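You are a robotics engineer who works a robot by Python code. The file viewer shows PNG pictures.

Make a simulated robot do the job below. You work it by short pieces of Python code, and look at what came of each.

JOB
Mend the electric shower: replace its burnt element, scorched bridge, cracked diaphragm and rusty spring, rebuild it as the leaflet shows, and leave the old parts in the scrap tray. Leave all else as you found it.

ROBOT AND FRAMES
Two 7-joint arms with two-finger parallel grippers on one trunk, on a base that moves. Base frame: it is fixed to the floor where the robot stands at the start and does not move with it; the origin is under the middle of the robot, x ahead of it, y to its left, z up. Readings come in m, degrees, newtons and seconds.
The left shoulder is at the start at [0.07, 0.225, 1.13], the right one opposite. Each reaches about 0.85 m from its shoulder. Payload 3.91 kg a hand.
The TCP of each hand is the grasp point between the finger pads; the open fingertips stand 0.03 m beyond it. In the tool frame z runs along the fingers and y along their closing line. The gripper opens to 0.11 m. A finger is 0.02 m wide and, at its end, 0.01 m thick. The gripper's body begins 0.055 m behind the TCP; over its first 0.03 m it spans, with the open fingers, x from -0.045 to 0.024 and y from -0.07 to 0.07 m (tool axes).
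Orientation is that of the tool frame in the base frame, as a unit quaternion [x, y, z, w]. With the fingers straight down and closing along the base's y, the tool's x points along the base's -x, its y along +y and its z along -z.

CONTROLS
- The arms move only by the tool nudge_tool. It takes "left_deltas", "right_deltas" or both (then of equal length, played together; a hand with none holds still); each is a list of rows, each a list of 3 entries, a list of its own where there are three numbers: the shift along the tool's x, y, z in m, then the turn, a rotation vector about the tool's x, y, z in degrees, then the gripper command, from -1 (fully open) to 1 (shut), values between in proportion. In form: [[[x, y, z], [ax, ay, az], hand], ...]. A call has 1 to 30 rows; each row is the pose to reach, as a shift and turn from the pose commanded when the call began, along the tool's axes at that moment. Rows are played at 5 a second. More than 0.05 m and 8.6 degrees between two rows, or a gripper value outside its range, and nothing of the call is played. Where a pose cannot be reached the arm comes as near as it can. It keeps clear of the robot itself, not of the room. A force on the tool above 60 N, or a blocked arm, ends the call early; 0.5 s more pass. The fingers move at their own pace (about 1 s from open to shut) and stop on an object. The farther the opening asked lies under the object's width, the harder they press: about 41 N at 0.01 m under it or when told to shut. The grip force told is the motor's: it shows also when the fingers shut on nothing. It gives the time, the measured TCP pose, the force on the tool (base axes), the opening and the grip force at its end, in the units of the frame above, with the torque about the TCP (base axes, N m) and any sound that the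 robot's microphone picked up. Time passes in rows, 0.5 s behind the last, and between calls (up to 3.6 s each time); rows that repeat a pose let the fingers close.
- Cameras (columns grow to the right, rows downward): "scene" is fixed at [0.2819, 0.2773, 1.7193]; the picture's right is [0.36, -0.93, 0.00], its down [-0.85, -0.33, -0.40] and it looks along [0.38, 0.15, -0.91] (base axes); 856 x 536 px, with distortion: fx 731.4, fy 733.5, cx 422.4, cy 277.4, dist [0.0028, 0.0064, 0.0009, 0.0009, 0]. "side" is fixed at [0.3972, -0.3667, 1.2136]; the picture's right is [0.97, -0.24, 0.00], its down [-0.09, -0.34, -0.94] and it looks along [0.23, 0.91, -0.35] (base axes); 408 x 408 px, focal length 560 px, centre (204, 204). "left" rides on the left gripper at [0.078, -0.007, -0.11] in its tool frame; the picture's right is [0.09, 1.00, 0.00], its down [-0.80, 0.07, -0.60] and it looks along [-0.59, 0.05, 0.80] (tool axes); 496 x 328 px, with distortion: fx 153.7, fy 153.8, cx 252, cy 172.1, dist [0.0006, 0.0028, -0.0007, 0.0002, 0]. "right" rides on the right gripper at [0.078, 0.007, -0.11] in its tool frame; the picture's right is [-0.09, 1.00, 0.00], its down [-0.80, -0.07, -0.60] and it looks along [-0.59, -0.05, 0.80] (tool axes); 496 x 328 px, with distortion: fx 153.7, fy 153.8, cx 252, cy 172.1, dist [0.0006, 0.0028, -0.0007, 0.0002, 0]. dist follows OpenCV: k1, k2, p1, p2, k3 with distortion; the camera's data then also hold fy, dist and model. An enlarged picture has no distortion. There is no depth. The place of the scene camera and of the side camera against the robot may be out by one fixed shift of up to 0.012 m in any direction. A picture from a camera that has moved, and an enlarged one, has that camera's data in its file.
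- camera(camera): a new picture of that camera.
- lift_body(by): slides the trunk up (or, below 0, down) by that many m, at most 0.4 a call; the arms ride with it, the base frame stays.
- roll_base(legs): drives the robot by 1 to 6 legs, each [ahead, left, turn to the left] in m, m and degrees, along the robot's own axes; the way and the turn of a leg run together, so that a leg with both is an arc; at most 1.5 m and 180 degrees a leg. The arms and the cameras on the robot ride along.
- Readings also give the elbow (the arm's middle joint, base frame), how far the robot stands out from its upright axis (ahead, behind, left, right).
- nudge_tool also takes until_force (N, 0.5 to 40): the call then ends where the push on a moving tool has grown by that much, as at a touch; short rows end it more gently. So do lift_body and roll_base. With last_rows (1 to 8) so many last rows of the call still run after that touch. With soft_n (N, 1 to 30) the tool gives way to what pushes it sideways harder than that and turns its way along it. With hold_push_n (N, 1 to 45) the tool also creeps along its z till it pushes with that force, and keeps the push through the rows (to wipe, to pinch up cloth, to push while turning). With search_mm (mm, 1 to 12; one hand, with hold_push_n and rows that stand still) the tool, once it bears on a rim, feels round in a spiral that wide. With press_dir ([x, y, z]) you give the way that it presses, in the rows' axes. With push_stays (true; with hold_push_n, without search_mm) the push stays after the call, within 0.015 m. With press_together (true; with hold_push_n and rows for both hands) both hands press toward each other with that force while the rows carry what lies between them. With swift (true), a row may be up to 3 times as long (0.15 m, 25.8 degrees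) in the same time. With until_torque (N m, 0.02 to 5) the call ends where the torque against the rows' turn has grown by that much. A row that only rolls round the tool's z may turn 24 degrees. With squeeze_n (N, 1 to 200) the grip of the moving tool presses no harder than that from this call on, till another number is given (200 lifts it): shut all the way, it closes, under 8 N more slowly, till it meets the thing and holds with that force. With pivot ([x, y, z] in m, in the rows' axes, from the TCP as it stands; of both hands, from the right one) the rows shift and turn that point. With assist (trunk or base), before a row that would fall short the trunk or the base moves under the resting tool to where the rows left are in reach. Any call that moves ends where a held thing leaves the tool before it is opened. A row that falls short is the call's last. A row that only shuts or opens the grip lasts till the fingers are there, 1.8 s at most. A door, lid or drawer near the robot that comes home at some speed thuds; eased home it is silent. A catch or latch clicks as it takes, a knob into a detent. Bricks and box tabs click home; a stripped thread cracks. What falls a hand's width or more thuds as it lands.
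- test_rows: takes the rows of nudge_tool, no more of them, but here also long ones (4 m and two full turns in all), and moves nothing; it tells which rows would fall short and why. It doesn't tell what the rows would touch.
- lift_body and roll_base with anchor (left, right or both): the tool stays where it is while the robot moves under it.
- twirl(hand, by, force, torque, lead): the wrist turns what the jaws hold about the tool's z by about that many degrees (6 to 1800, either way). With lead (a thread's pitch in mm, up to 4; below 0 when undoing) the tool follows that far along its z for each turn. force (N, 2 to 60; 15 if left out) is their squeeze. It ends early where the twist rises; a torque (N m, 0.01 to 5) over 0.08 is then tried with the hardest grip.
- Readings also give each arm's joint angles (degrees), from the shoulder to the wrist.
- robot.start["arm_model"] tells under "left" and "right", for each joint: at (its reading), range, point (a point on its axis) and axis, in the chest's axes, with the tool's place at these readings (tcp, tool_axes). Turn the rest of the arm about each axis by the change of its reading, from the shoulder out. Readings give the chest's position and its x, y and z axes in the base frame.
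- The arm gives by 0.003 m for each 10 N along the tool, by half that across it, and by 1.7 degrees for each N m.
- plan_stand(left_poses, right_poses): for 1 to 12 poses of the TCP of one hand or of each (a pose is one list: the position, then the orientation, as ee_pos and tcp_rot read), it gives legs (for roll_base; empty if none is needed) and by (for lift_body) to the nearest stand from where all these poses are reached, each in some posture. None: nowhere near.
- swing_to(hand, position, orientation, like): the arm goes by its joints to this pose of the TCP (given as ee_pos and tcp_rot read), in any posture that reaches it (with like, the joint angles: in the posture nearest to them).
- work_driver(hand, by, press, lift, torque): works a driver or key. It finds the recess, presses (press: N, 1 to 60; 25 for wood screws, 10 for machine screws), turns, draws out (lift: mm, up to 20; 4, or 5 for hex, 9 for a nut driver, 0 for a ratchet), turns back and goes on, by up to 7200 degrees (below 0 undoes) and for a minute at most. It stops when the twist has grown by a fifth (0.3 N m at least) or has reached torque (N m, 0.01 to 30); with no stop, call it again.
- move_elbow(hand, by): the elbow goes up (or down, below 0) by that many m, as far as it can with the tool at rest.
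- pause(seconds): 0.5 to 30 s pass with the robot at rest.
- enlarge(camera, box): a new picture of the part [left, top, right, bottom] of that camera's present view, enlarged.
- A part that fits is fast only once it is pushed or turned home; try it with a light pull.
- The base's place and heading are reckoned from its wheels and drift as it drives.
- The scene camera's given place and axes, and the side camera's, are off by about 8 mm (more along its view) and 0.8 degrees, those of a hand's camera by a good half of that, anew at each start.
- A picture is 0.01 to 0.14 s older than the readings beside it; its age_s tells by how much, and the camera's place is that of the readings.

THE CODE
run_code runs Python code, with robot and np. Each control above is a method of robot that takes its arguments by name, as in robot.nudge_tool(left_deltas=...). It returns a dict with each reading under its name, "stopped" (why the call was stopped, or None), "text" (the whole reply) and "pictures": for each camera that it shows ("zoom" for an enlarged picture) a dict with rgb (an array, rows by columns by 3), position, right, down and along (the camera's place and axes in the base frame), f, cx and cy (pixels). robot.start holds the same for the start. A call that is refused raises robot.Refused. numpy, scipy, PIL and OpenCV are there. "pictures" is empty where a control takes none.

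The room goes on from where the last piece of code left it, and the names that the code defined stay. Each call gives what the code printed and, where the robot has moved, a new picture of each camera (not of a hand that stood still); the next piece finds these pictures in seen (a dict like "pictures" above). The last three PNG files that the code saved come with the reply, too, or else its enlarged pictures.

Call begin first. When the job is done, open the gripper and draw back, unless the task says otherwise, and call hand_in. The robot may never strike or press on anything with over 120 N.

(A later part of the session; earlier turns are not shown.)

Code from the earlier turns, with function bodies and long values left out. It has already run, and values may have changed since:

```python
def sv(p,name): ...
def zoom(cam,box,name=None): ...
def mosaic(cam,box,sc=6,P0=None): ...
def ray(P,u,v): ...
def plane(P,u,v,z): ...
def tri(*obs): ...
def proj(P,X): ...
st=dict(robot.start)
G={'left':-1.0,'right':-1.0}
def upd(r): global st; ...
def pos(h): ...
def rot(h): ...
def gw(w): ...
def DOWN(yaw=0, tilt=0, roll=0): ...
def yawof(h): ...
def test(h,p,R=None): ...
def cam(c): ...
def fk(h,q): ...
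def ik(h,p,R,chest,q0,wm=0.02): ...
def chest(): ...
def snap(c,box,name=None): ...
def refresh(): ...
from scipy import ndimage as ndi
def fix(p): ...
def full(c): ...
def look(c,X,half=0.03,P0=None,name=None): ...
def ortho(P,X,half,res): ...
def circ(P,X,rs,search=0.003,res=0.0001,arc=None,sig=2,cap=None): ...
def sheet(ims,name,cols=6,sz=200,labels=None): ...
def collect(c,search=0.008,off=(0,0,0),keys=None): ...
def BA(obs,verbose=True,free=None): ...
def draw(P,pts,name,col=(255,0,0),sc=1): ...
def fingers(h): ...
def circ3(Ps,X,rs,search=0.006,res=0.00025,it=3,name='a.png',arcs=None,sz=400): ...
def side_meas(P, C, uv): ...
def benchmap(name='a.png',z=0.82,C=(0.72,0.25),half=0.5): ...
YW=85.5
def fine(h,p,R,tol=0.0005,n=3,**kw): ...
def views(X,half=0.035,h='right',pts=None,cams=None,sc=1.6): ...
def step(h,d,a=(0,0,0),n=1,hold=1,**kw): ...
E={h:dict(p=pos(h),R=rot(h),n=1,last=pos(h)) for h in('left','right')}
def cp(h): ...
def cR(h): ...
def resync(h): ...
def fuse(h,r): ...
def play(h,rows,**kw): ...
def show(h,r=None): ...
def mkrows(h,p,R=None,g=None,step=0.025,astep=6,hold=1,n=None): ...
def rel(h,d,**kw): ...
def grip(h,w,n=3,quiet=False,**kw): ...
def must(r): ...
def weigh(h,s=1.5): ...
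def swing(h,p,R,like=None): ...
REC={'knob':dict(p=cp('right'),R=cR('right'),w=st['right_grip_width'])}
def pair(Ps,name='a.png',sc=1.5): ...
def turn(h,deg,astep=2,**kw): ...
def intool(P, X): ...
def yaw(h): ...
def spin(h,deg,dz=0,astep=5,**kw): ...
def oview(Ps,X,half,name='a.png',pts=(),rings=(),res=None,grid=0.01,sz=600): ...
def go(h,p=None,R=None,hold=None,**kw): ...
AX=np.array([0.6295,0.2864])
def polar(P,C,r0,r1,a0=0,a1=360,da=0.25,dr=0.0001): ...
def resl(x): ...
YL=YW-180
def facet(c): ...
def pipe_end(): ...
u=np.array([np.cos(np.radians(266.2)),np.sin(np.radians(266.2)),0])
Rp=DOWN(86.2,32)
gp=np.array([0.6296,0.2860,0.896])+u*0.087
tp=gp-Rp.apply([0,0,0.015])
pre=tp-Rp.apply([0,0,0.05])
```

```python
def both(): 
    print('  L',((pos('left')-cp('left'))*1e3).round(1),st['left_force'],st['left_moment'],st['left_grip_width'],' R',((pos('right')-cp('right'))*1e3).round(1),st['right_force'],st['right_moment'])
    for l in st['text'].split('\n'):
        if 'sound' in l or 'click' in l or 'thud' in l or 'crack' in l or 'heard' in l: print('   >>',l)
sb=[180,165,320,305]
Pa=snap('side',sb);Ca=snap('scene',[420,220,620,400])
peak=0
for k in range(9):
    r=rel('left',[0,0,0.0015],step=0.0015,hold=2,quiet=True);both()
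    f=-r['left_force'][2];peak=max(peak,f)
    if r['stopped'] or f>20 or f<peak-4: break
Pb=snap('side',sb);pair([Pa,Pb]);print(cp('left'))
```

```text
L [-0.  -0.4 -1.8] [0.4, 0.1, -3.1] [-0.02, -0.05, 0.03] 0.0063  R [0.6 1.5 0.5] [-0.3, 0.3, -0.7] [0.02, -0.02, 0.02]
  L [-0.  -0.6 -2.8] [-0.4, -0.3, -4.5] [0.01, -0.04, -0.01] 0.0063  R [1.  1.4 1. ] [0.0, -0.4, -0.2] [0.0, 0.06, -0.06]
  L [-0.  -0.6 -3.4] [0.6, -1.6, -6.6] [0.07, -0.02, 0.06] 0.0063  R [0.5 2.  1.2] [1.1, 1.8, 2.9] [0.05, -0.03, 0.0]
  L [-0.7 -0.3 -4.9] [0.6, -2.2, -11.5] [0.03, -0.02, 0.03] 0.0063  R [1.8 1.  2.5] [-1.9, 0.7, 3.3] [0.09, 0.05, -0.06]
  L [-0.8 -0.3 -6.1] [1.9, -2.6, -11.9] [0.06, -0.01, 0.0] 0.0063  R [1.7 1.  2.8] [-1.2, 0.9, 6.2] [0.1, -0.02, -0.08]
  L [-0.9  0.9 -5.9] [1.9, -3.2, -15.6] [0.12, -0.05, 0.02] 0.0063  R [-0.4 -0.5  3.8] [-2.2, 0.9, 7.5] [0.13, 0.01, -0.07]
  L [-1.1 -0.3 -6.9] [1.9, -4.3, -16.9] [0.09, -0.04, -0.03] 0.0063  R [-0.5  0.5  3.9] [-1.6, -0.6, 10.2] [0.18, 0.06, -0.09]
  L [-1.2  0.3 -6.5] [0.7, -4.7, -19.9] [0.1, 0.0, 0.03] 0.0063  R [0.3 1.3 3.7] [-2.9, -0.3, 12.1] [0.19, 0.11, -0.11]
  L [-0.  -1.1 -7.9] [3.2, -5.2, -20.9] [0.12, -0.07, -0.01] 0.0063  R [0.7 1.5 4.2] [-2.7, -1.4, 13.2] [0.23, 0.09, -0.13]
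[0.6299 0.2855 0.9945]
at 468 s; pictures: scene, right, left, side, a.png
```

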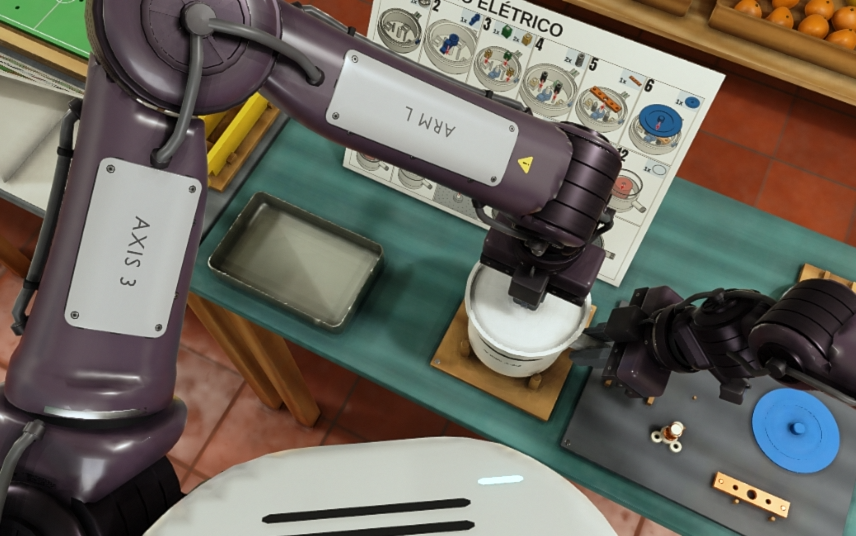

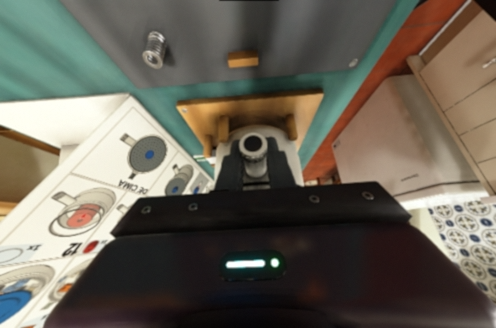

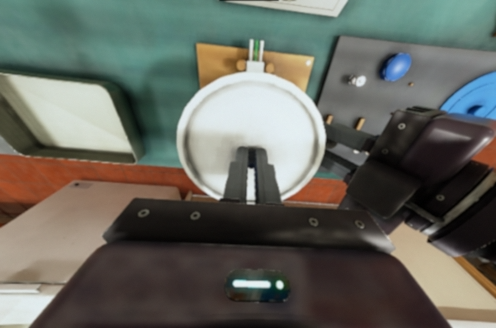

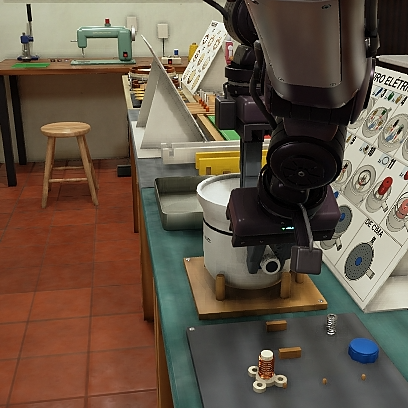

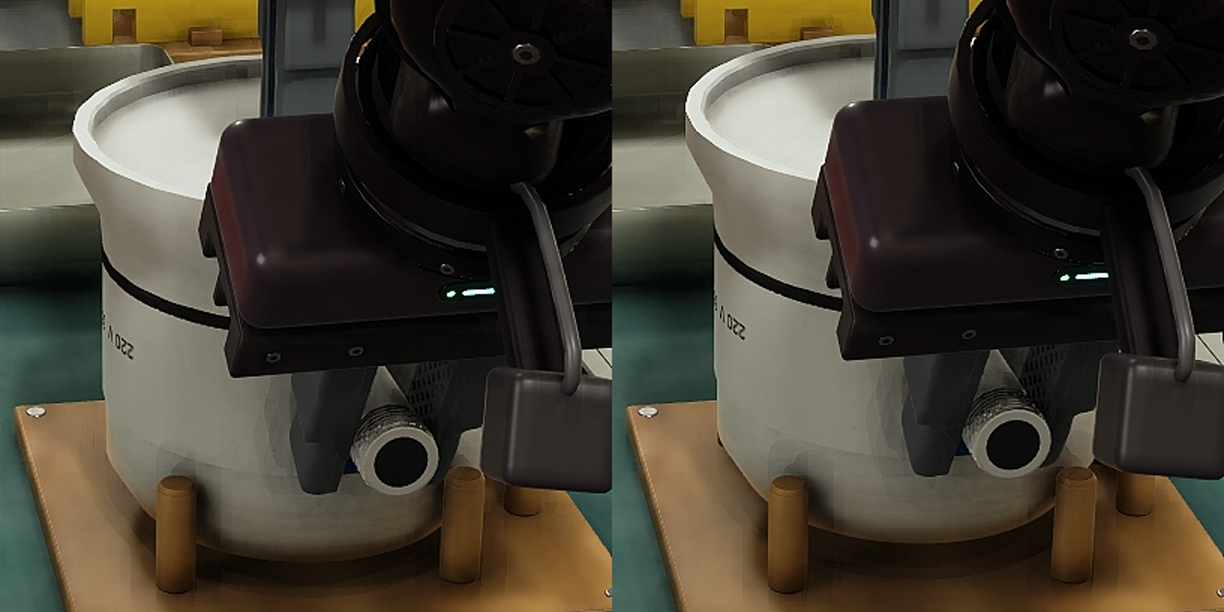

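```python
def duo(dl,dr,n=1,hold=2,**kw):
    rows={}
    for h,d in(('left',dl),('right',dr)):
        dt=cR(h).inv().apply(np.array(d,float))
        rr=[[list(map(float,dt*i/n)),[0,0,0],G[h]] for i in range(1,n+1)];rows[h+'_deltas']=rr+[rr[-1]]*hold
    r=upd(robot.nudge_tool(**rows,**kw))
    if r['stopped']: print(r['stopped']);resync('left');resync('right')
    else: E['left']['p']=cp('left')+dl;E['right']['p']=cp('right')+dr
    return r
for k in range(12):
    r=duo([0,0,0.0007],[0,0,-0.001]);both()
    f=-r['left_force'][2];peak=max(peak,f)
    if r['stopped'] or f>37 or f<peak-4: break
Pb=snap('side',sb);pair([Pa,Pb]);print(cp('left'),cp('right'))
```

```text
L [-0.1 -1.  -8.4] [3.5, -7.7, -22.3] [0.12, -0.07, -0.03] 0.0063  R [0.5 1.5 5.4] [-5.1, -1.0, 14.3] [0.12, 0.09, -0.18]
  L [-0.3 -1.4 -9.1] [4.2, -8.6, -26.1] [0.14, -0.12, -0.05] 0.0063  R [0.3 1.4 6.1] [-5.0, -2.3, 18.7] [0.24, -0.01, -0.21]
  L [-0.5 -1.4 -9.7] [2.9, -8.8, -25.8] [0.18, -0.2, -0.03] 0.0063  R [0.3 1.4 7.1] [-4.1, -1.5, 18.5] [0.27, -0.03, -0.23]
  L [ -1.4  -0.6 -10.4] [4.0, -8.5, -28.9] [0.25, -0.18, -0.05] 0.0063  R [-0.3  0.   8.6] [-5.2, -3.2, 21.9] [0.35, -0.07, -0.31]
  L [ -1.6  -1.  -11.1] [4.8, -10.2, -29.3] [0.23, -0.19, -0.03] 0.0063  R [-0.4 -0.2  9.3] [-6.0, -3.2, 22.8] [0.38, -0.06, -0.33]
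  L [ -1.2  -1.7 -11. ] [4.0, -11.0, -30.8] [0.31, -0.15, -0.03] 0.0064  R [-0.1 -0.4 11.1] [-6.3, -2.4, 24.4] [0.32, -0.14, -0.31]
  L [ -1.2  -2.  -11.5] [3.7, -10.3, -30.8] [0.35, -0.14, -0.01] 0.0064  R [-0.  -0.6 11.8] [-6.9, -3.2, 25.2] [0.33, -0.08, -0.32]
  L [ -1.9  -3.4 -10.7] [3.7, -12.6, -31.8] [0.34, -0.08, -0.04] 0.0068  R [ 0.6  0.8 11.4] [-7.1, -1.8, 26.5] [0.29, -0.13, -0.41]
  L [ -1.6  -3.5 -10.8] [4.0, -11.9, -31.5] [0.28, -0.04, -0.02] 0.0067  R [ 0.6  0.8 11.9] [-7.8, -3.9, 27.9] [0.3, -0.17, -0.37]
  L [-1.4 -2.8 -9.7] [2.6, -13.5, -31.1] [0.22, -0.05, -0.04] 0.0067  R [-1.   0.1 11.5] [-7.4, -2.2, 27.9] [0.19, -0.1, -0.54]
  L [ -1.5  -3.6 -10.9] [3.5, -14.0, -31.6] [0.24, -0.05, 0.01] 0.0067  R [-0.6  0.7 11.1] [-8.9, -4.4, 29.4] [0.26, -0.14, -0.43]
  L [ -2.1  -3.  -10.6] [2.6, -13.2, -31.6] [0.19, -0.03, -0.01] 0.0068  R [-1.1  0.6 12.2] [-7.2, -4.8, 28.5] [0.32, -0.12, -0.52]
[0.6299 0.2855 1.0029] [0.6235 0.192  0.897 ]
at 476 s; pictures: scene, right, left, side, a.png
```

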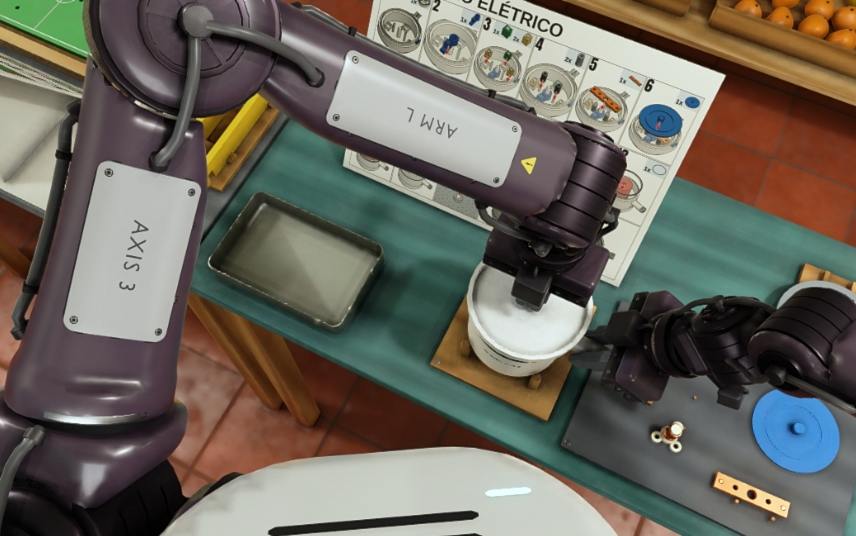

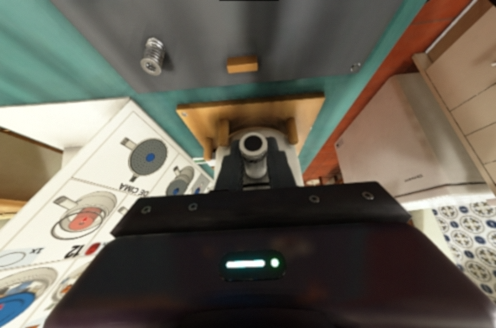

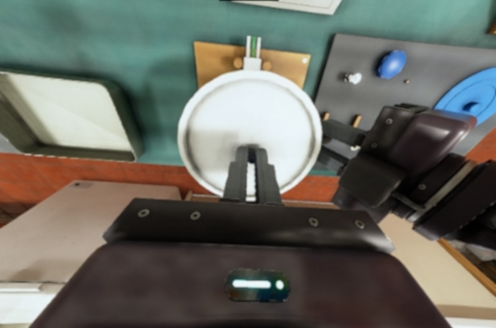

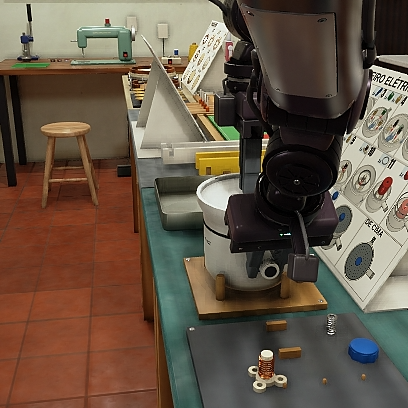

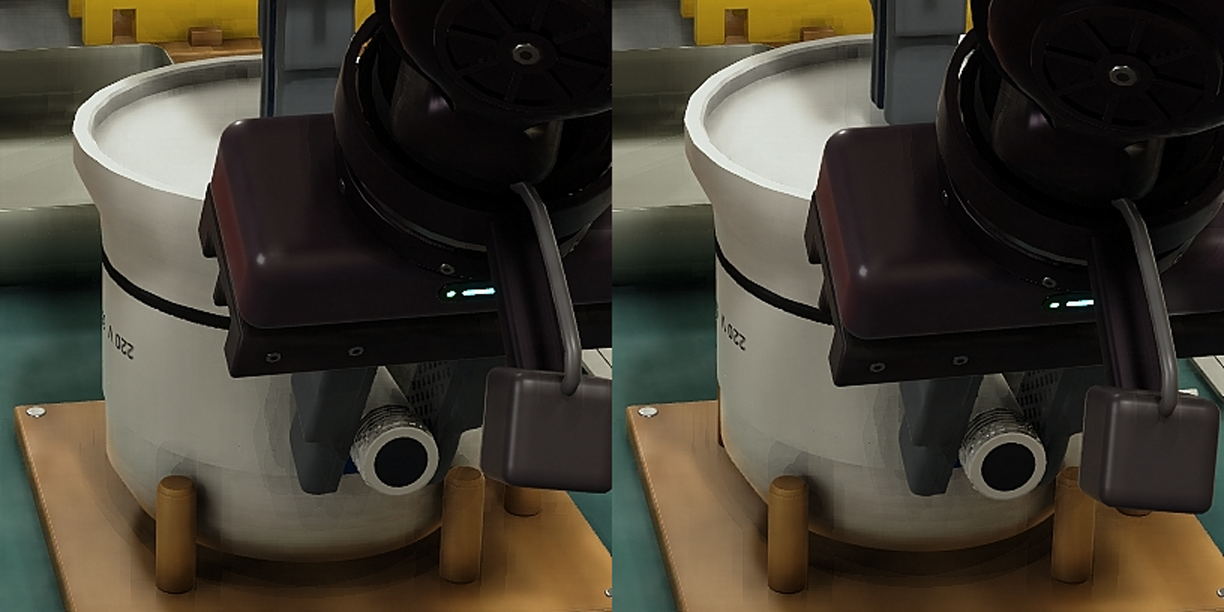

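```python
for k in range(6):
    r=duo([0,0,-0.0012],[0,0,0.002],hold=1);both()
for k in range(10):
    if st['left_force'][2]>-2: break
    r=duo([0,0,-0.0015],[0,0,0],hold=1);both()
Pb=snap('side',sb);pair([Pa,Pb]);print(cp('left'),cp('right'))
grip('left',0.026);grip('right',0.04)
views([*AX,0.96],0.03,cams=['left','right'])
```

```text
L [-2.  -3.9 -9.2] [0.9, -12.7, -27.9] [0.1, 0.0, -0.05] 0.0068  R [-1.6  1.3 10. ] [-6.7, -2.3, 24.5] [0.11, -0.12, -0.51]
  L [-1.6 -3.5 -7.9] [2.9, -11.0, -24.5] [0.18, 0.07, -0.03] 0.0068  R [-1.3  1.5  8.5] [-4.8, -2.6, 19.8] [-0.04, -0.12, -0.52]
  L [-0.7 -2.  -7.5] [0.5, -9.6, -22.9] [0.09, 0.01, -0.02] 0.0067  R [-0.6  2.   8.2] [-2.4, -0.8, 16.8] [-0.1, 0.02, -0.52]
  L [-0.8 -2.  -6.4] [0.1, -6.6, -17.1] [0.11, -0.02, -0.03] 0.0067  R [-0.6  2.   6.2] [-0.2, -0.4, 12.5] [-0.12, -0.05, -0.49]
  L [-1.1 -2.3 -4.9] [-0.5, -6.9, -13.4] [0.12, 0.1, 0.05] 0.0064  R [0.2 0.7 4.2] [0.1, 3.4, 7.8] [-0.29, -0.05, -0.4]
  L [-1.6 -2.2 -3.2] [-1.6, -6.5, -9.3] [0.13, 0.16, 0.03] 0.0064  R [0.7 0.9 3.8] [1.2, 5.0, 4.8] [-0.32, 0.02, -0.3]
  L [-1.3 -2.4 -2.1] [-1.6, -5.7, -9.0] [0.12, 0.13, 0.07] 0.0064  R [0.9 0.8 3.4] [1.7, 3.5, 3.3] [-0.29, 0.03, -0.2]
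  L [ 0.2 -0.3 -1.1] [-3.2, -5.5, -6.6] [0.1, 0.2, 0.02] 0.0064  R [0.5 1.7 1. ] [2.4, 4.8, 1.2] [-0.42, 0.08, -0.28]
  L [ 0.4 -0.7  0.1] [-2.4, -3.6, -5.9] [0.05, 0.17, -0.02] 0.0064  R [0.5 1.2 0.8] [3.1, 4.9, 1.0] [-0.4, 0.1, -0.25]
  L [-1.3 -0.6  0. ] [-3.9, -4.2, -3.6] [0.0, 0.17, -0.05] 0.0065  R [0.7 2.3 1.6] [4.3, 4.8, -1.5] [-0.46, 0.16, -0.27]
  L [-1.  -0.4  0.7] [-4.0, -3.1, -2.2] [0.0, 0.14, -0.04] 0.0065  R [-0.1  1.6 -0.3] [2.9, 3.1, -4.0] [-0.41, 0.11, -0.27]
  L [-1.5 -0.   2. ] [-3.0, -2.1, 2.4] [0.02, 0.17, -0.03] 0.0065  R [-0.2  1.7 -0.7] [3.8, 3.9, -3.5] [-0.47, 0.09, -0.24]
[0.6299 0.2855 0.9867] [0.6235 0.192  0.909 ]
left t 484.8 cmd [0.6297 0.2854 0.9871] d [-1.1 -0.4  2. ] ypr [175.6  -0.3   0. ] F [-0.5, 0.1, -0.9] M [-0.02, -0.02, 0.01] w 0.0261 gf 0.1
right t 486.7 cmd [0.6234 0.1923 0.909 ] d [-0.4  1.3  0.4] ypr [ 86.  -31.4   0.1] F [0.2, -1.5, -0.5] M [0.0, 0.0, -0.01] w 0.0401 gf 0.0
at 487 s; pictures: scene, right, left, side, a.png, v.png
```

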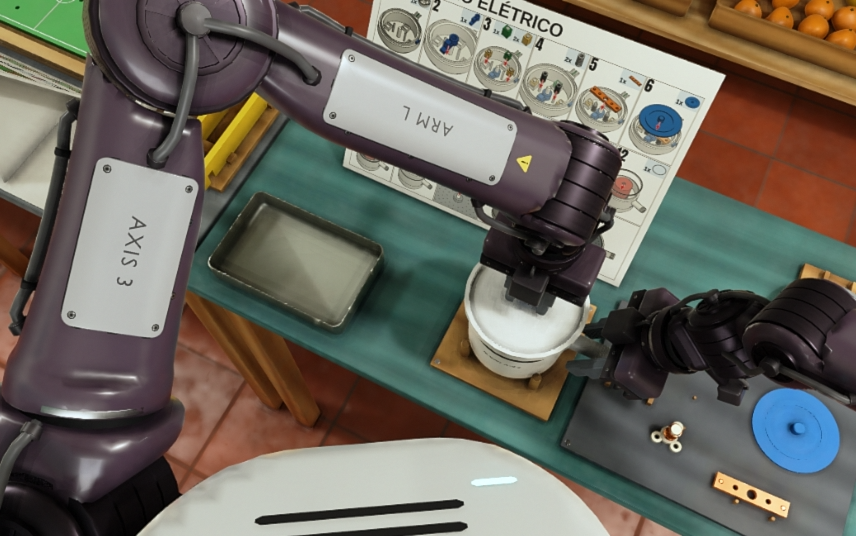

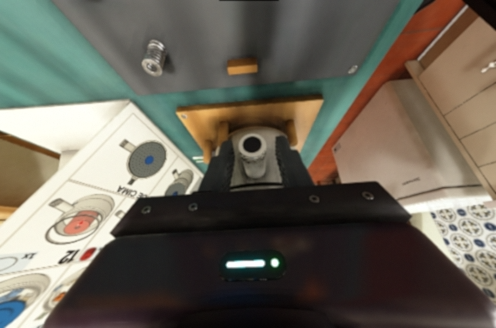

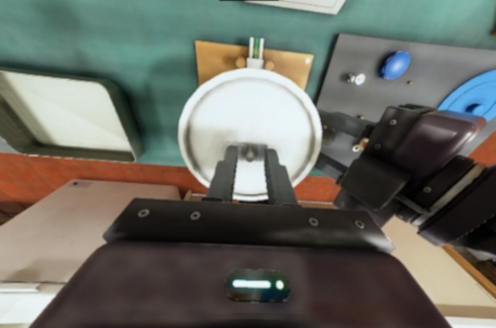

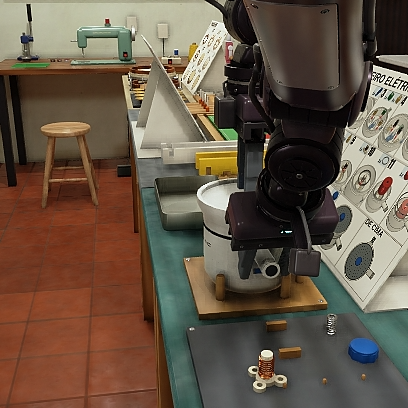

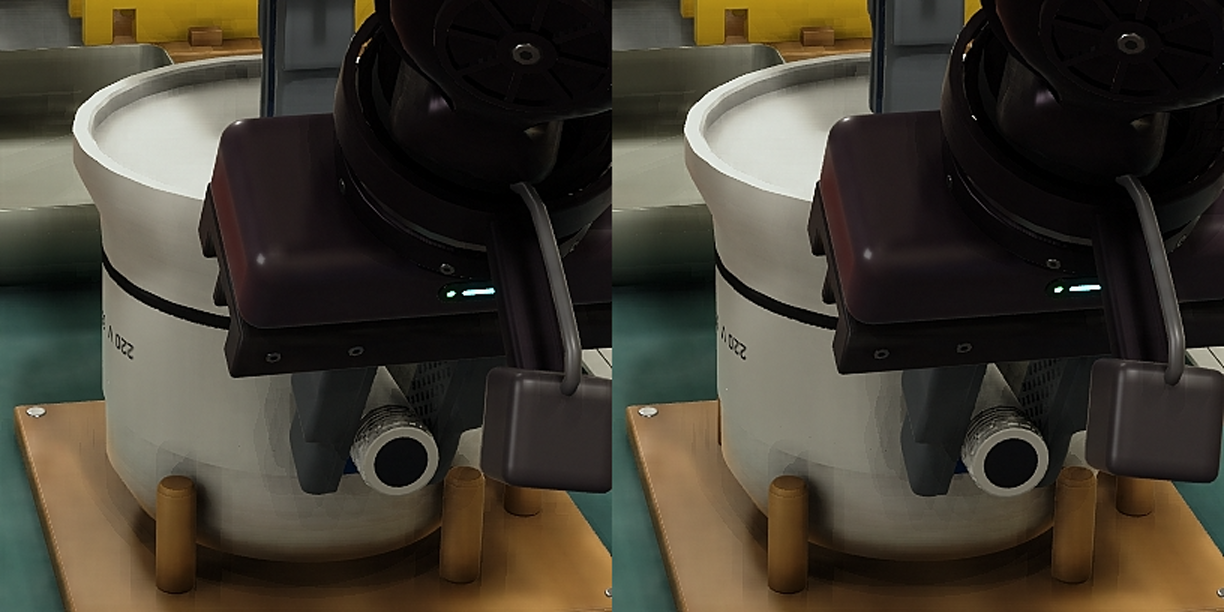

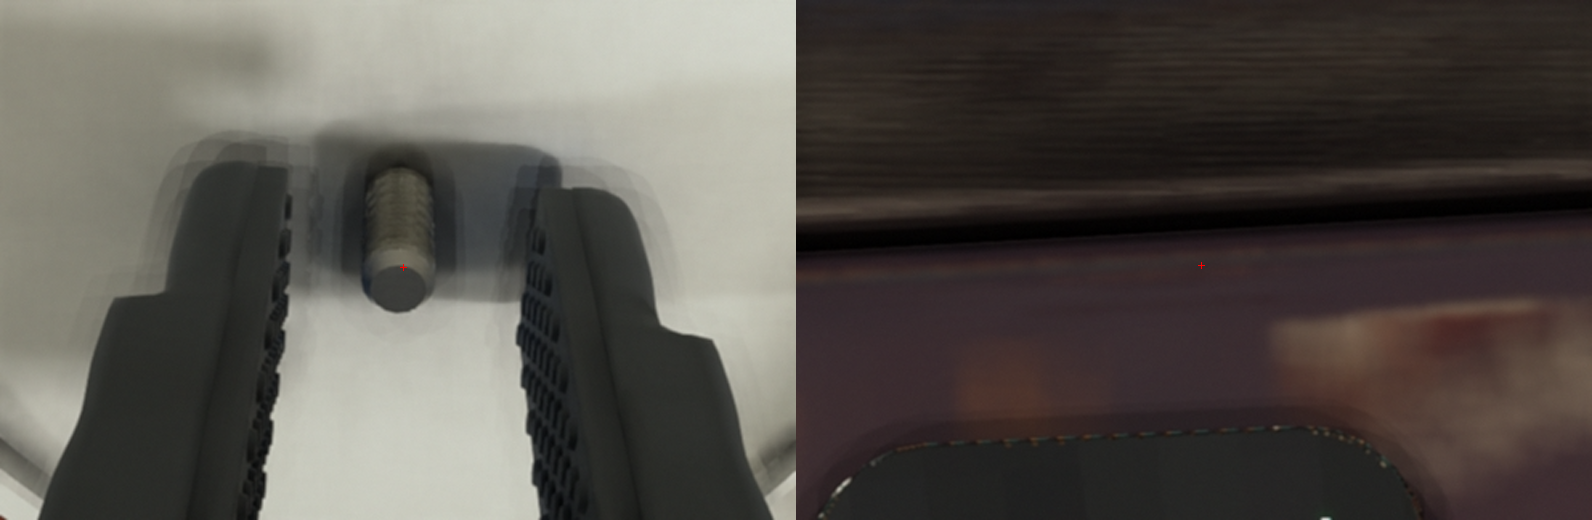

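```python
must(go('right',pre,Rp,step=0.01,quiet=True));must(go('right',pre+[0,-0.06,0.05],Rp,quiet=True));must(go('right',[0.60,-0.12,1.04],DOWN(YW),quiet=True))
must(go('left',[*AX,1.0],quiet=True))
must(go('left',[0.6298,0.2858,0.995],DOWN(YL-20),w=0.1,astep=7,hold=4))
r=go('left',[0.6298,0.2858,0.975],step=0.001,until_force=3)
print(facet('left'),pipe_end())
for k in range(6):
    r=rel('left',[0,0,-0.004],step=0.001,quiet=True)
    if r['left_force'][2]>38: break
weigh('left',1)
for k in range(8):
    r=turn('left',2,astep=1)
    print(facet('left')[0].round(1),pipe_end())
    if r['stopped'] or abs(r['left_moment'][2])>1.8: break
weigh('left',1)
Pb=snap('side',sb);pair([Pa,Pb])
```

```text
left t 497.1 cmd [0.6294 0.286  0.9951] d [-1.4  0.7  0.4] ypr [-114.5    0.2   -0.1] F [-1.1, 0.2, 0.5] M [-0.01, 0.01, 0.0] w 0.0999 gf 0.1
left t 501.3 cmd [0.6297 0.2859 0.9811] d [-0.3  0.5 -0. ] ypr [-114.5    0.2   -0.1] F [-0.5, 0.1, 0.0] M [-0.01, 0.02, 0.02] w 0.0999 gf 0.0
   > stopped in row 18 (left hand): the force on the tool changed by as much as was asked; the commanded pose now lies on the row's line, as far along as the tool got
(np.float64(3.5288017882591713), np.float64(1.110131190891656), array([0.6291, 0.2868, 0.956 ])) [0.6233 0.181  0.8951]
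left t 506.6 cmd [0.6297 0.2859 0.9651] d [ 0.5 -1.2 13.7] ypr [-114.5    0.2   -0.1] F [-4.2, 3.5, 38.5] M [0.2, 0.31, -0.01] w 0.0998 gf 0.1
left t 507.3 cmd [0.6297 0.2859 0.9651] d [ 0.4 -0.8 15. ] ypr [-113.4    0.3    0. ] F [-2.4, 4.5, 39.2] M [0.15, 0.31, -0.48] w 0.0998 gf 0.1
4.6 [0.6262 0.181  0.8942]
left t 508.0 cmd [0.6297 0.2859 0.9651] d [ 0.4 -0.9 15.1] ypr [-112.2    0.1    0.1] F [-3.5, 2.6, 38.0] M [0.17, 0.31, -0.82] w 0.0998 gf 0.1
5.8 [0.6269 0.181  0.8942]
left t 508.9 cmd [0.6297 0.2859 0.9651] d [ 0.4 -0.8 15.1] ypr [-110.4   -0.2    0. ] F [-4.5, 3.2, 36.8] M [0.18, 0.32, -0.87] w 0.0999 gf 0.0
7.7 [0.6271 0.181  0.8943]
left t 509.8 cmd [0.6297 0.2859 0.9651] d [ 0.4 -0.9 15.1] ypr [-108.2   -0.1   -0.1] F [-3.3, 1.8, 34.6] M [0.18, 0.25, -0.86] w 0.0999 gf 0.0
10.0 [0.6271 0.181  0.8943]
left t 510.5 cmd [0.6297 0.2859 0.9651] d [ 0.3 -1.  15.1] ypr [-106.4    0.1    0.1] F [-4.8, 1.1, 35.6] M [0.15, 0.44, -0.85] w 0.0999 gf 0.1
11.8 [0.6271 0.181  0.8943]
left t 511.4 cmd [0.6297 0.2859 0.9651] d [ 0.2 -0.9 15.1] ypr [-104.4   -0.2    0. ] F [-3.5, 1.9, 38.7] M [0.16, 0.21, -0.82] w 0.0999 gf 0.1
13.2 [0.6271 0.181  0.8943]
left t 512.1 cmd [0.6297 0.2859 0.9651] d [ 0.3 -1.  15.1] ypr [-102.3   -0.3   -0.1] F [-4.6, 1.8, 38.1] M [0.17, 0.29, -0.71] w 0.0999 gf 0.0
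0.6 [0.6271 0.181  0.8943]
left t 512.8 cmd [0.6297 0.2859 0.9651] d [ 0.3 -1.  15.1] ypr [-100.1   -0.2   -0.1] F [-4.5, 1.7, 38.1] M [0.14, 0.29, -0.6] w 0.0999 gf 0.0
3.0 [0.6271 0.181  0.8943]
left t 513.8 cmd [0.6297 0.2859 0.9651] d [ 0.3 -1.1 15.1] ypr [-100.    -0.2   -0.1] F [-5.3, 2.5, 37.8] M [0.18, 0.29, -0.65] w 0.0999 gf 0.0
at 514 s; pictures: scene, right, left, side, a.png
```

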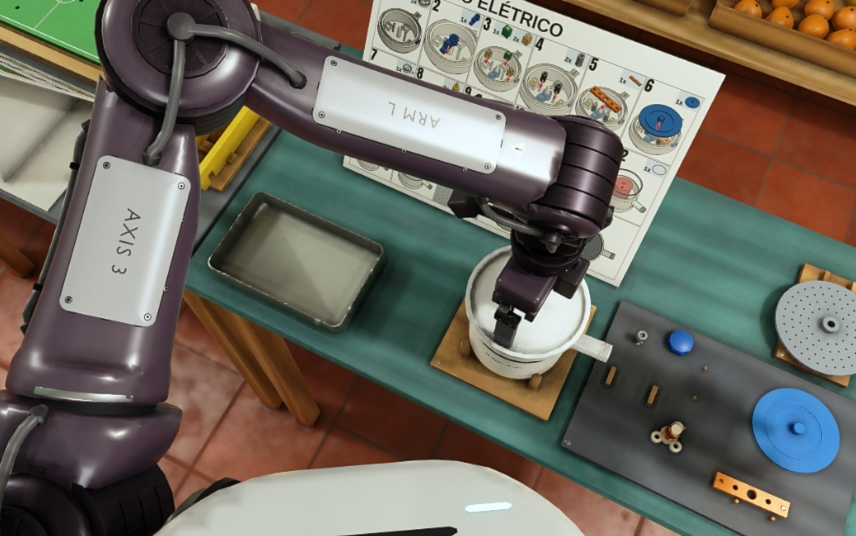

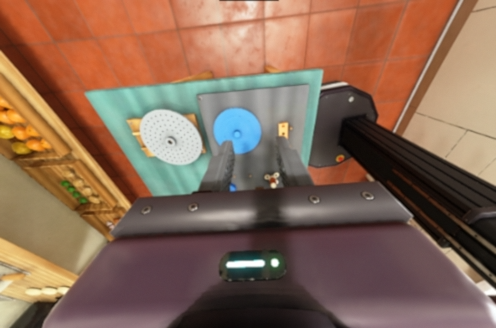

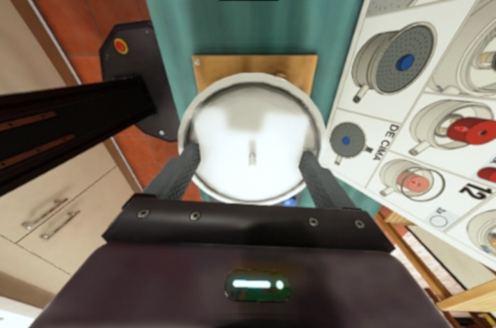

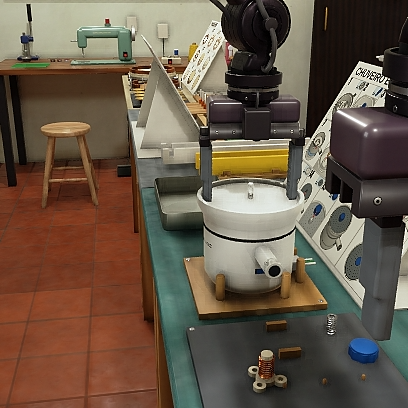

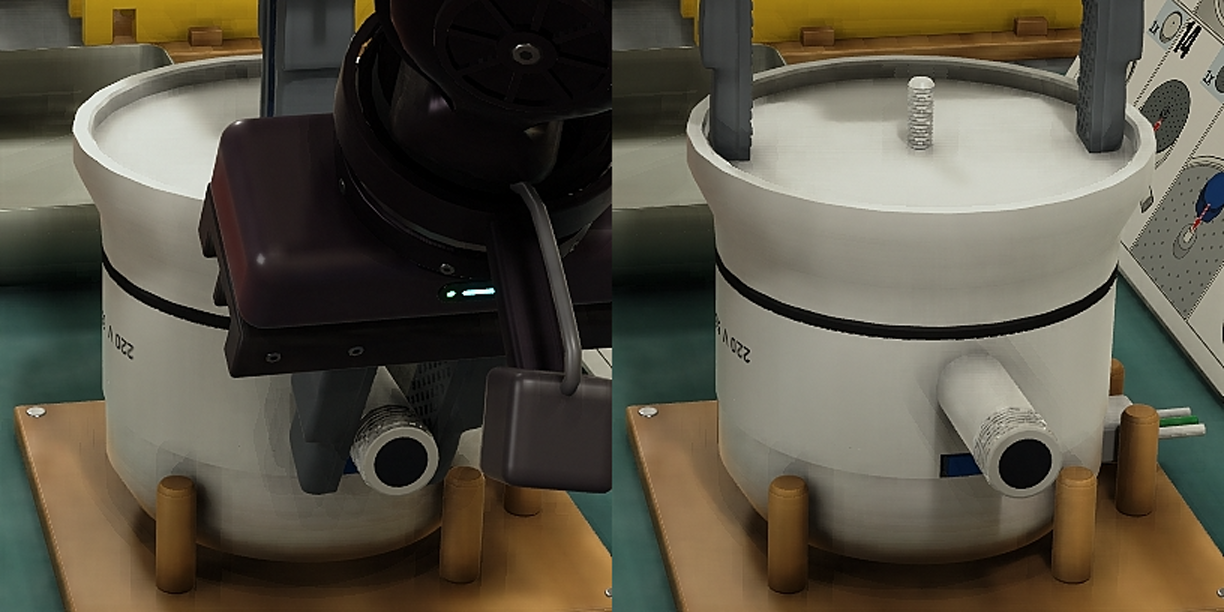

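```python
def stud_top():
    P=look('side',[*AX,0.965],0.02);im=P['rgb'].astype(float)
    return P
SP=dict(ang=12.5,y0=yaw('left'))
ST=[stud_top()]
for k in range(8):
    r=turn('left',10,astep=2,until_torque=0.4)
    print('  total',round(12.5+yaw('left')-SP['y0'],1),'facet',facet('left')[0].round(1),'expect',round((5.5+12.5+yaw('left')-SP['y0'])%15,1))
    if r['stopped'] or 'out of reach' in r['text']: break
    if abs(r['left_moment'][2])<0.35 and r['left_force'][2]>22: rel('left',[0,0,0.003],step=0.001,quiet=True)
ST.append(stud_top());pair(ST)
```

```text
left t 515.4 cmd [0.6297 0.2859 0.9651] d [ 0.2 -1.2 15.2] ypr [-89.5  -0.3  -0. ] F [-3.0, 0.2, 37.1] M [0.16, 0.14, -0.27] w 0.0999 gf 0.1
  total 22.5 facet 13.6 expect 13.0
left t 517.7 cmd [0.6297 0.2859 0.9681] d [ 0.5 -1.2 12.3] ypr [-79.1  -0.4  -0.1] F [-4.0, -0.2, 29.5] M [0.0, 0.28, -0.12] w 0.0999 gf 0.1
  total 32.5 facet 8.4 expect 8.0
left t 520.1 cmd [0.6297 0.2859 0.9711] d [ 1.3 -1.9  8.9] ypr [-68.9  -0.3   0.1] F [-2.1, -0.5, 23.3] M [0.04, 0.17, -0.13] w 0.0999 gf 0.5
  total 42.5 facet 4.5 expect 3.0
left t 522.6 cmd [0.6297 0.2859 0.9741] d [ 1.4 -1.9  6.1] ypr [-59.1  -0.3   0. ] F [-1.2, -2.3, 17.1] M [-0.01, 0.06, -0.11] w 0.0999 gf 0.1
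  total 52.5 facet 0.1 expect 13.0
left t 523.8 cmd [0.6297 0.2859 0.9741] d [ 1.3 -2.1  6.1] ypr [-49.   -0.3  -0. ] F [0.6, -1.2, 16.2] M [-0.04, 0.09, -0.13] w 0.0999 gf 0.2
  total 62.5 facet 9.0 expect 8.0
left t 525.2 cmd [0.6297 0.2859 0.9741] d [ 1.6 -1.7  6.2] ypr [-38.9  -0.6  -0.3] F [-1.8, -4.1, 16.8] M [0.1, -0.03, -0.12] w 0.0999 gf 0.7
  total 72.5 facet 4.3 expect 3.0
left t 526.6 cmd [0.6297 0.2859 0.9741] d [ 1.7 -1.9  6.3] ypr [-29.   -0.5  -0.1] F [1.2, -1.7, 15.7] M [0.1, 0.01, -0.07] w 0.0999 gf 0.4
  total 82.5 facet 14.7 expect 13.0
left t 528.1 cmd [0.6297 0.2859 0.9741] d [ 1.7 -1.8  6.3] ypr [-18.9  -0.6  -0.2] F [-0.1, -2.1, 16.6] M [0.11, 0.07, -0.1] w 0.0999 gf 0.1
  total 92.5 facet 9.1 expect 8.0
at 528 s; pictures: scene, left, side, a.png
```

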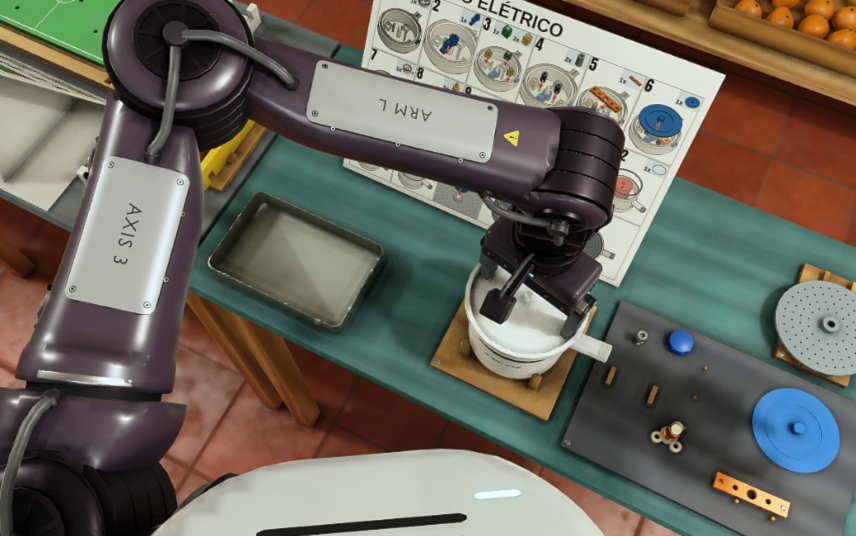

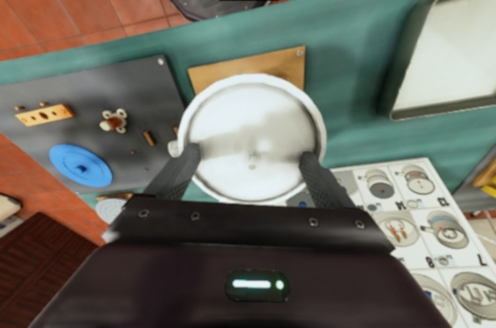

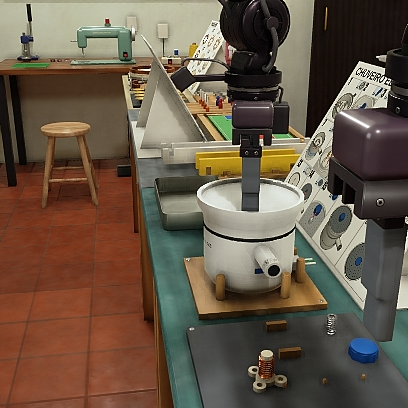

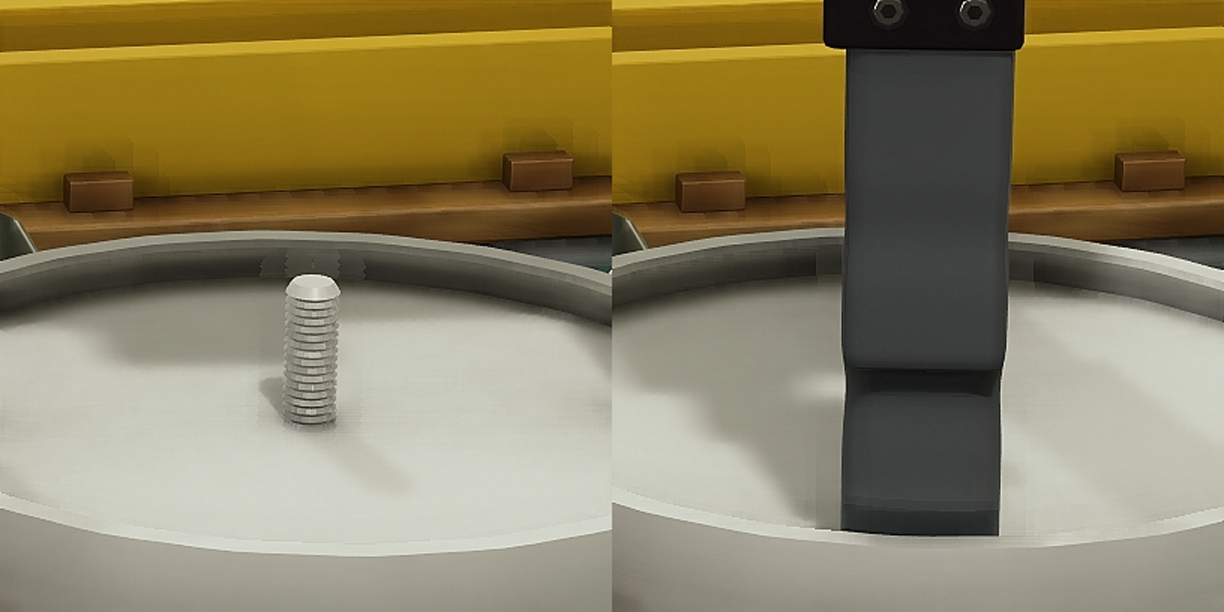

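```python
SP['ang']=93.5
CX=np.array([0.6298,0.2856])
def rim_z():
    P=look('side',[*AX,0.965],0.02);im=P['rgb'].astype(float)
    yel=(im[:,:,0]-im[:,:,2])[:,60:120].mean(1)
    i=np.nonzero(yel[:260]>30)[0].max();return i
def palm(h,deg,ystart,zfloor,push=0.005,pitch=0.0028,tq=0.5,astep=5):
    must(go(h,[*CX,zfloor+0.006],step=0.002,w=0.098,quiet=True))
    d=((ystart-yaw(h)+180)%360-180)
    if abs(abs(d)-180)<60 and np.sign(d)==np.sign(deg): d-=360*np.sign(d)
    must(spin(h,d,astep=8));must(go(h,[*CX,zfloor+0.004],DOWN(ystart),hold=3,quiet=True))
    r=go(h,[*CX,zfloor-0.006],step=0.001,until_force=3,quiet=True);zf=cp(h)[2]
    rel(h,[0,0,-push],step=0.001,quiet=True);y0=yaw(h)
    r=spin(h,deg,dz=pitch*deg/360,astep=astep,until_torque=tq)
    return zf,r
def pulltest(h,zf):
    must(go(h,[*CX,zf+0.003],step=0.002,quiet=True));grip(h,0.03,quiet=True);must(go(h,[*CX,zf+0.0015],quiet=True));grip(h,0.0,squeeze_n=200,quiet=True)
    rel(h,[0,0,0.003],step=0.001,quiet=True);F=weigh(h,1)
    if F[2]<-3: rel(h,[0,0,-0.003],step=0.001,quiet=True);grip(h,0.03,quiet=True)
    return F
zf=0.9815
for k in range(4):
    zf,r=palm('left',180,-199,zf);must(r);SP['ang']+=180;zf+=0.0014
    print('ang',SP['ang'],'zf',zf,'rim row',rim_z(),facet('left')[0])
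    F=pulltest('left',zf)
    if F[2]>-3: break
Pb=snap('side',sb);pair([Pb],sc=2)
```

```text
left t 536.2 cmd [0.63   0.2855 0.9871] d [-0.  -1.1 -0.7] ypr [161.    0.1  -0.2] F [-0.9, -0.5, 0.4] M [0.02, 0.03, -0.02] w 0.0978 gf 0.1
left t 538.5 cmd [0.6297 0.2859 0.9819] d [-0.8 -0.3 -0. ] ypr [161.1   0.1  -0.2] F [-1.1, 1.2, 0.0] M [-0.09, 0.04, 0.0] w 0.0977 gf 0.1
   > stopped in row 5 (left hand): the force on the tool changed by as much as was asked; the commanded pose now lies on the row's line, as far along as the tool got
left t 547.8 cmd [0.6297 0.2859 0.9783] d [-0.2 -0.8  3.3] ypr [-19.5  -0.4  -0.1] F [-0.2, -2.7, 8.4] M [0.06, 0.05, -0.12] w 0.0979 gf 0.1
ang 273.5 zf 0.9833009540119425 rim row 153 6.314997544800811
left t 554.7 cmd [0.6297 0.2856 0.988 ] d [ 0.9  0.7 -1.7] ypr [-19.2   0.    0. ] F [-0.4, -1.5, -6.0] M [-0.04, 0.03, -0.03] w 0.0064 gf 40.9
left t 563.7 cmd [0.6299 0.286  0.9892] d [ 1.1  0.4 -0.6] ypr [161.2   0.2  -0.4] F [0.5, -0.1, 0.2] M [-0.02, 0.02, 0.03] w 0.0978 gf 0.1
left t 566.6 cmd [0.6298 0.2857 0.9824] d [-0.  -0.8  0. ] ypr [161.1   0.1   0.1] F [0.3, -0.1, -0.4] M [0.01, -0.01, -0.01] w 0.0978 gf 0.1
   > stopped in row 8 (left hand): the force on the tool changed by as much as was asked; the commanded pose now lies on the row's line, as far along as the tool got
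left t 576.1 cmd [0.6298 0.2857 0.9788] d [ 0.7 -1.2  3.9] ypr [-19.   -0.   -0.2] F [-0.7, -0.3, 7.8] M [0.24, -0.03, -0.1] w 0.0977 gf 0.1
ang 453.5 zf 0.9837840653648194 rim row 149 4.454812137615977
left t 582.7 cmd [0.6298 0.2854 0.9883] d [ 0.6 -0.5 -2.9] ypr [-19.   -0.1   0. ] F [0.5, 0.8, -4.3] M [0.04, -0.02, 0.02] w 0.0064 gf 40.7
left t 591.9 cmd [0.6297 0.2854 0.9897] d [-0.8  0.7  0.2] ypr [160.8   0.2  -0.4] F [0.2, -0.1, 0.0] M [0.01, 0.01, -0.01] w 0.0985 gf 0.0
left t 594.6 cmd [0.6297 0.2858 0.9831] d [1.5 0.2 0. ] ypr [160.9   0.    0.2] F [0.1, 0.4, -0.2] M [0.02, 0.0, -0.01] w 0.0985 gf 0.0
   > stopped in row 7 (left hand): the force on the tool changed by as much as was asked; the commanded pose now lies on the row's line, as far along as the tool got
left t 604.0 cmd [0.6297 0.2858 0.9795] d [ 0.1 -0.8  4.8] ypr [-19.2  -0.4  -0.2] F [-0.1, -2.5, 8.2] M [0.06, -0.02, -0.15] w 0.0986 gf 0.2
ang 633.5 zf 0.9844896009956021 rim row 145 1.9563991453977245
left t 610.7 cmd [0.6295 0.2855 0.9891] d [ 0.8 -0.2 -2. ] ypr [-19.1   0.1  -0. ] F [0.2, -0.2, -5.3] M [-0.03, 0.06, 0.0] w 0.0063 gf 41.4
left t 620.1 cmd [0.6294 0.2859 0.9904] d [-1.8  0.3 -0.1] ypr [161.    0.    0.1] F [-0.1, 0.0, -0.1] M [0.01, -0.01, 0.04] w 0.0974 gf 0.0
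left t 622.8 cmd [0.6298 0.2856 0.9832] d [-0.2 -0.6  0. ] ypr [161.1   0.    0.2] F [-0.5, 0.2, -0.1] M [-0.03, 0.01, -0.02] w 0.0974 gf 0.1
   > stopped in row 7 (left hand): the force on the tool changed by as much as was asked; the commanded pose now lies on the row's line, as far along as the tool got
left t 632.0 cmd [0.6298 0.2856 0.9796] d [ 0.9 -1.2  5.9] ypr [-19.3  -0.3   0.1] F [1.8, -1.0, 7.5] M [-0.05, 0.06, -0.11] w 0.0977 gf 0.0
ang 813.5 zf 0.9845941791169066 rim row 141 0.061617745334757064
left t 638.9 cmd [0.6296 0.2856 0.9891] d [ 0.2 -0.9 -0.4] ypr [-19.    0.    0.1] F [0.3, 0.7, -0.9] M [-0.02, 0.02, 0.0] w 0.0061 gf 40.9
at 639 s; pictures: scene, left, side, a.png
```

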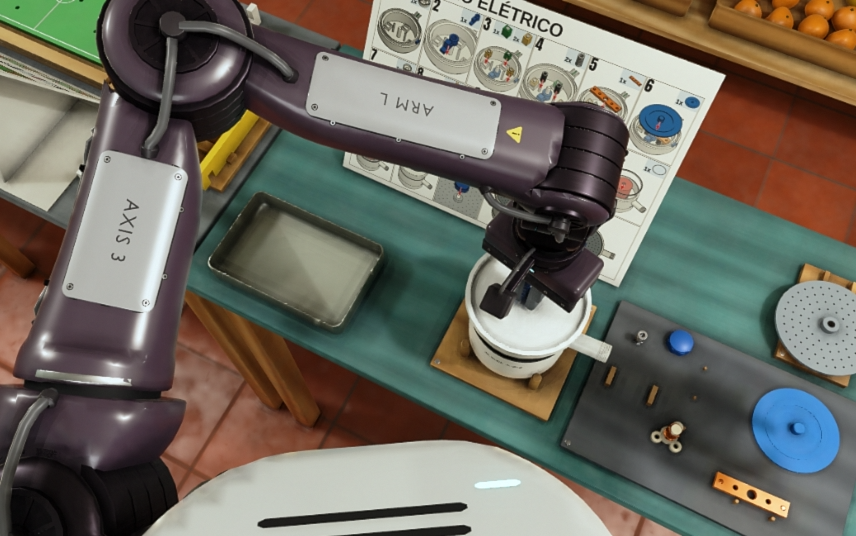

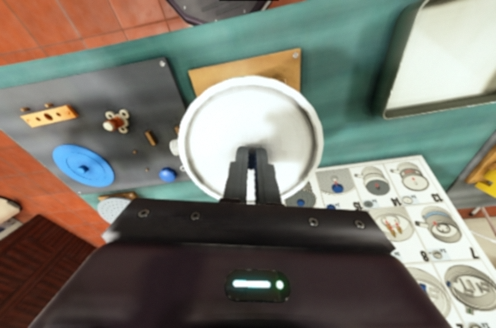

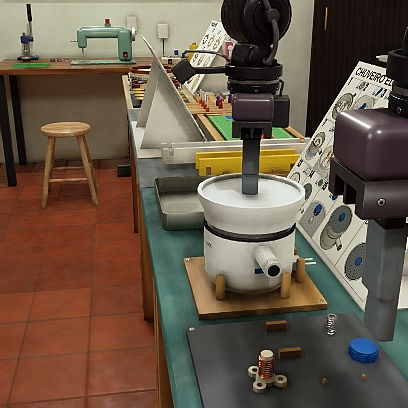

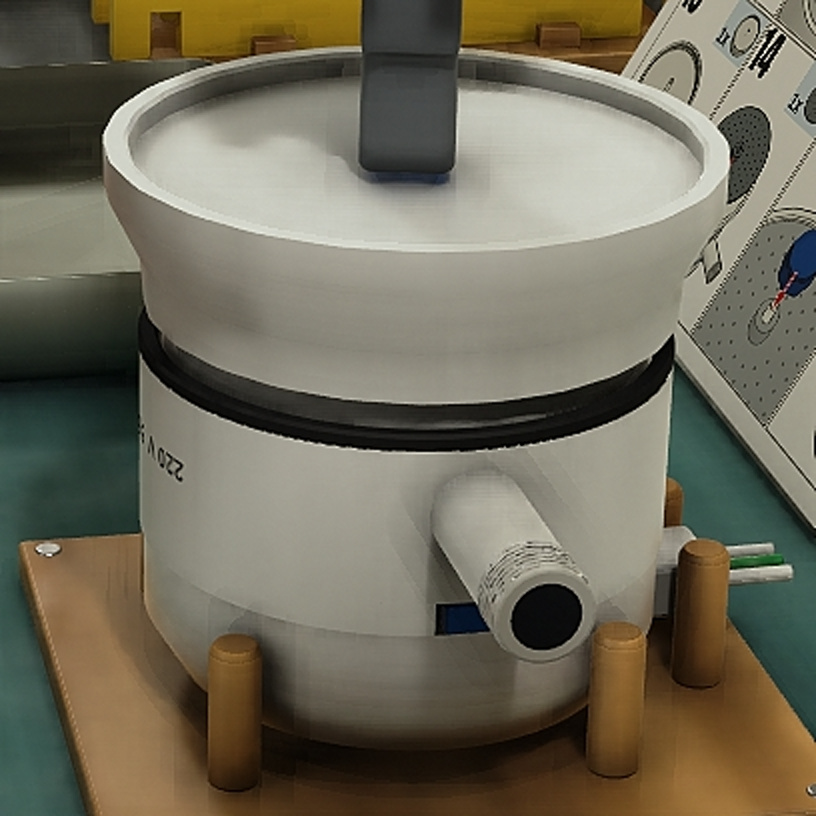

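```python
rel('left',[0,0,-0.003],step=0.001);weigh('left',1)
grip('left',0.03);must(go('left',[*CX,1.04],step=0.01,quiet=True));must(go('left',[0.62,0.50,1.05],DOWN(YL),quiet=True))
must(go('right',[0.62,0.15,1.05],DOWN(YW),w=0.028,quiet=True));must(go('right',[*CX,1.02],DOWN(YW)))
Ph=look('right',[*AX,0.973],0.02);Ps=look('side',[*AX,0.973],0.02)
C,r_,s,vis=circ(Ph,[*AX,0.9730],[0.003,0.0032],0.004);print(C,s)
must(go('right',[*C[:2],0.9865],DOWN(YW),step=0.004,until_force=4))
views([*AX,0.963],0.025)
```

```text
left t 639.8 cmd [0.6298 0.2854 0.9862] d [ 0.8 -0.9  0.5] ypr [-19.    0.1   0.1] F [-1.6, 0.9, -0.5] M [0.0, 0.12, 0.01] w 0.0061 gf 41.0
left t 640.8 cmd [0.6298 0.2854 0.9862] d [ 1.  -0.8  0.5] ypr [-19.    0.1   0.1] F [-0.8, 0.4, 0.2] M [-0.02, 0.13, -0.05] w 0.0061 gf 41.0
left t 642.2 cmd [0.6301 0.2854 0.9861] d [ 1.2 -0.2 -0.3] ypr [-19.    0.2   0.1] F [-0.4, -0.8, -0.1] M [-0.01, -0.03, 0.01] w 0.0304 gf 0.0
right t 654.4 cmd [0.6299 0.2858 1.0211] d [0.1 0.4 2.3] ypr [85.7 -0.2 -0.2] F [-0.2, 0.5, -0.1] M [-0.02, 0.0, 0.04] w 0.0282 gf 0.0
[0.631  0.2853 0.973 ] 0.5404198626707122
right t 656.9 cmd [0.6306 0.2856 0.9867] d [-1.1  1.   0.5] ypr [85.7 -0.1 -0.1] F [-1.0, -0.8, 0.0] M [-0.01, 0.01, -0.02] w 0.0282 gf 0.1
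at 657 s; pictures: scene, right, left, side, v.png
```

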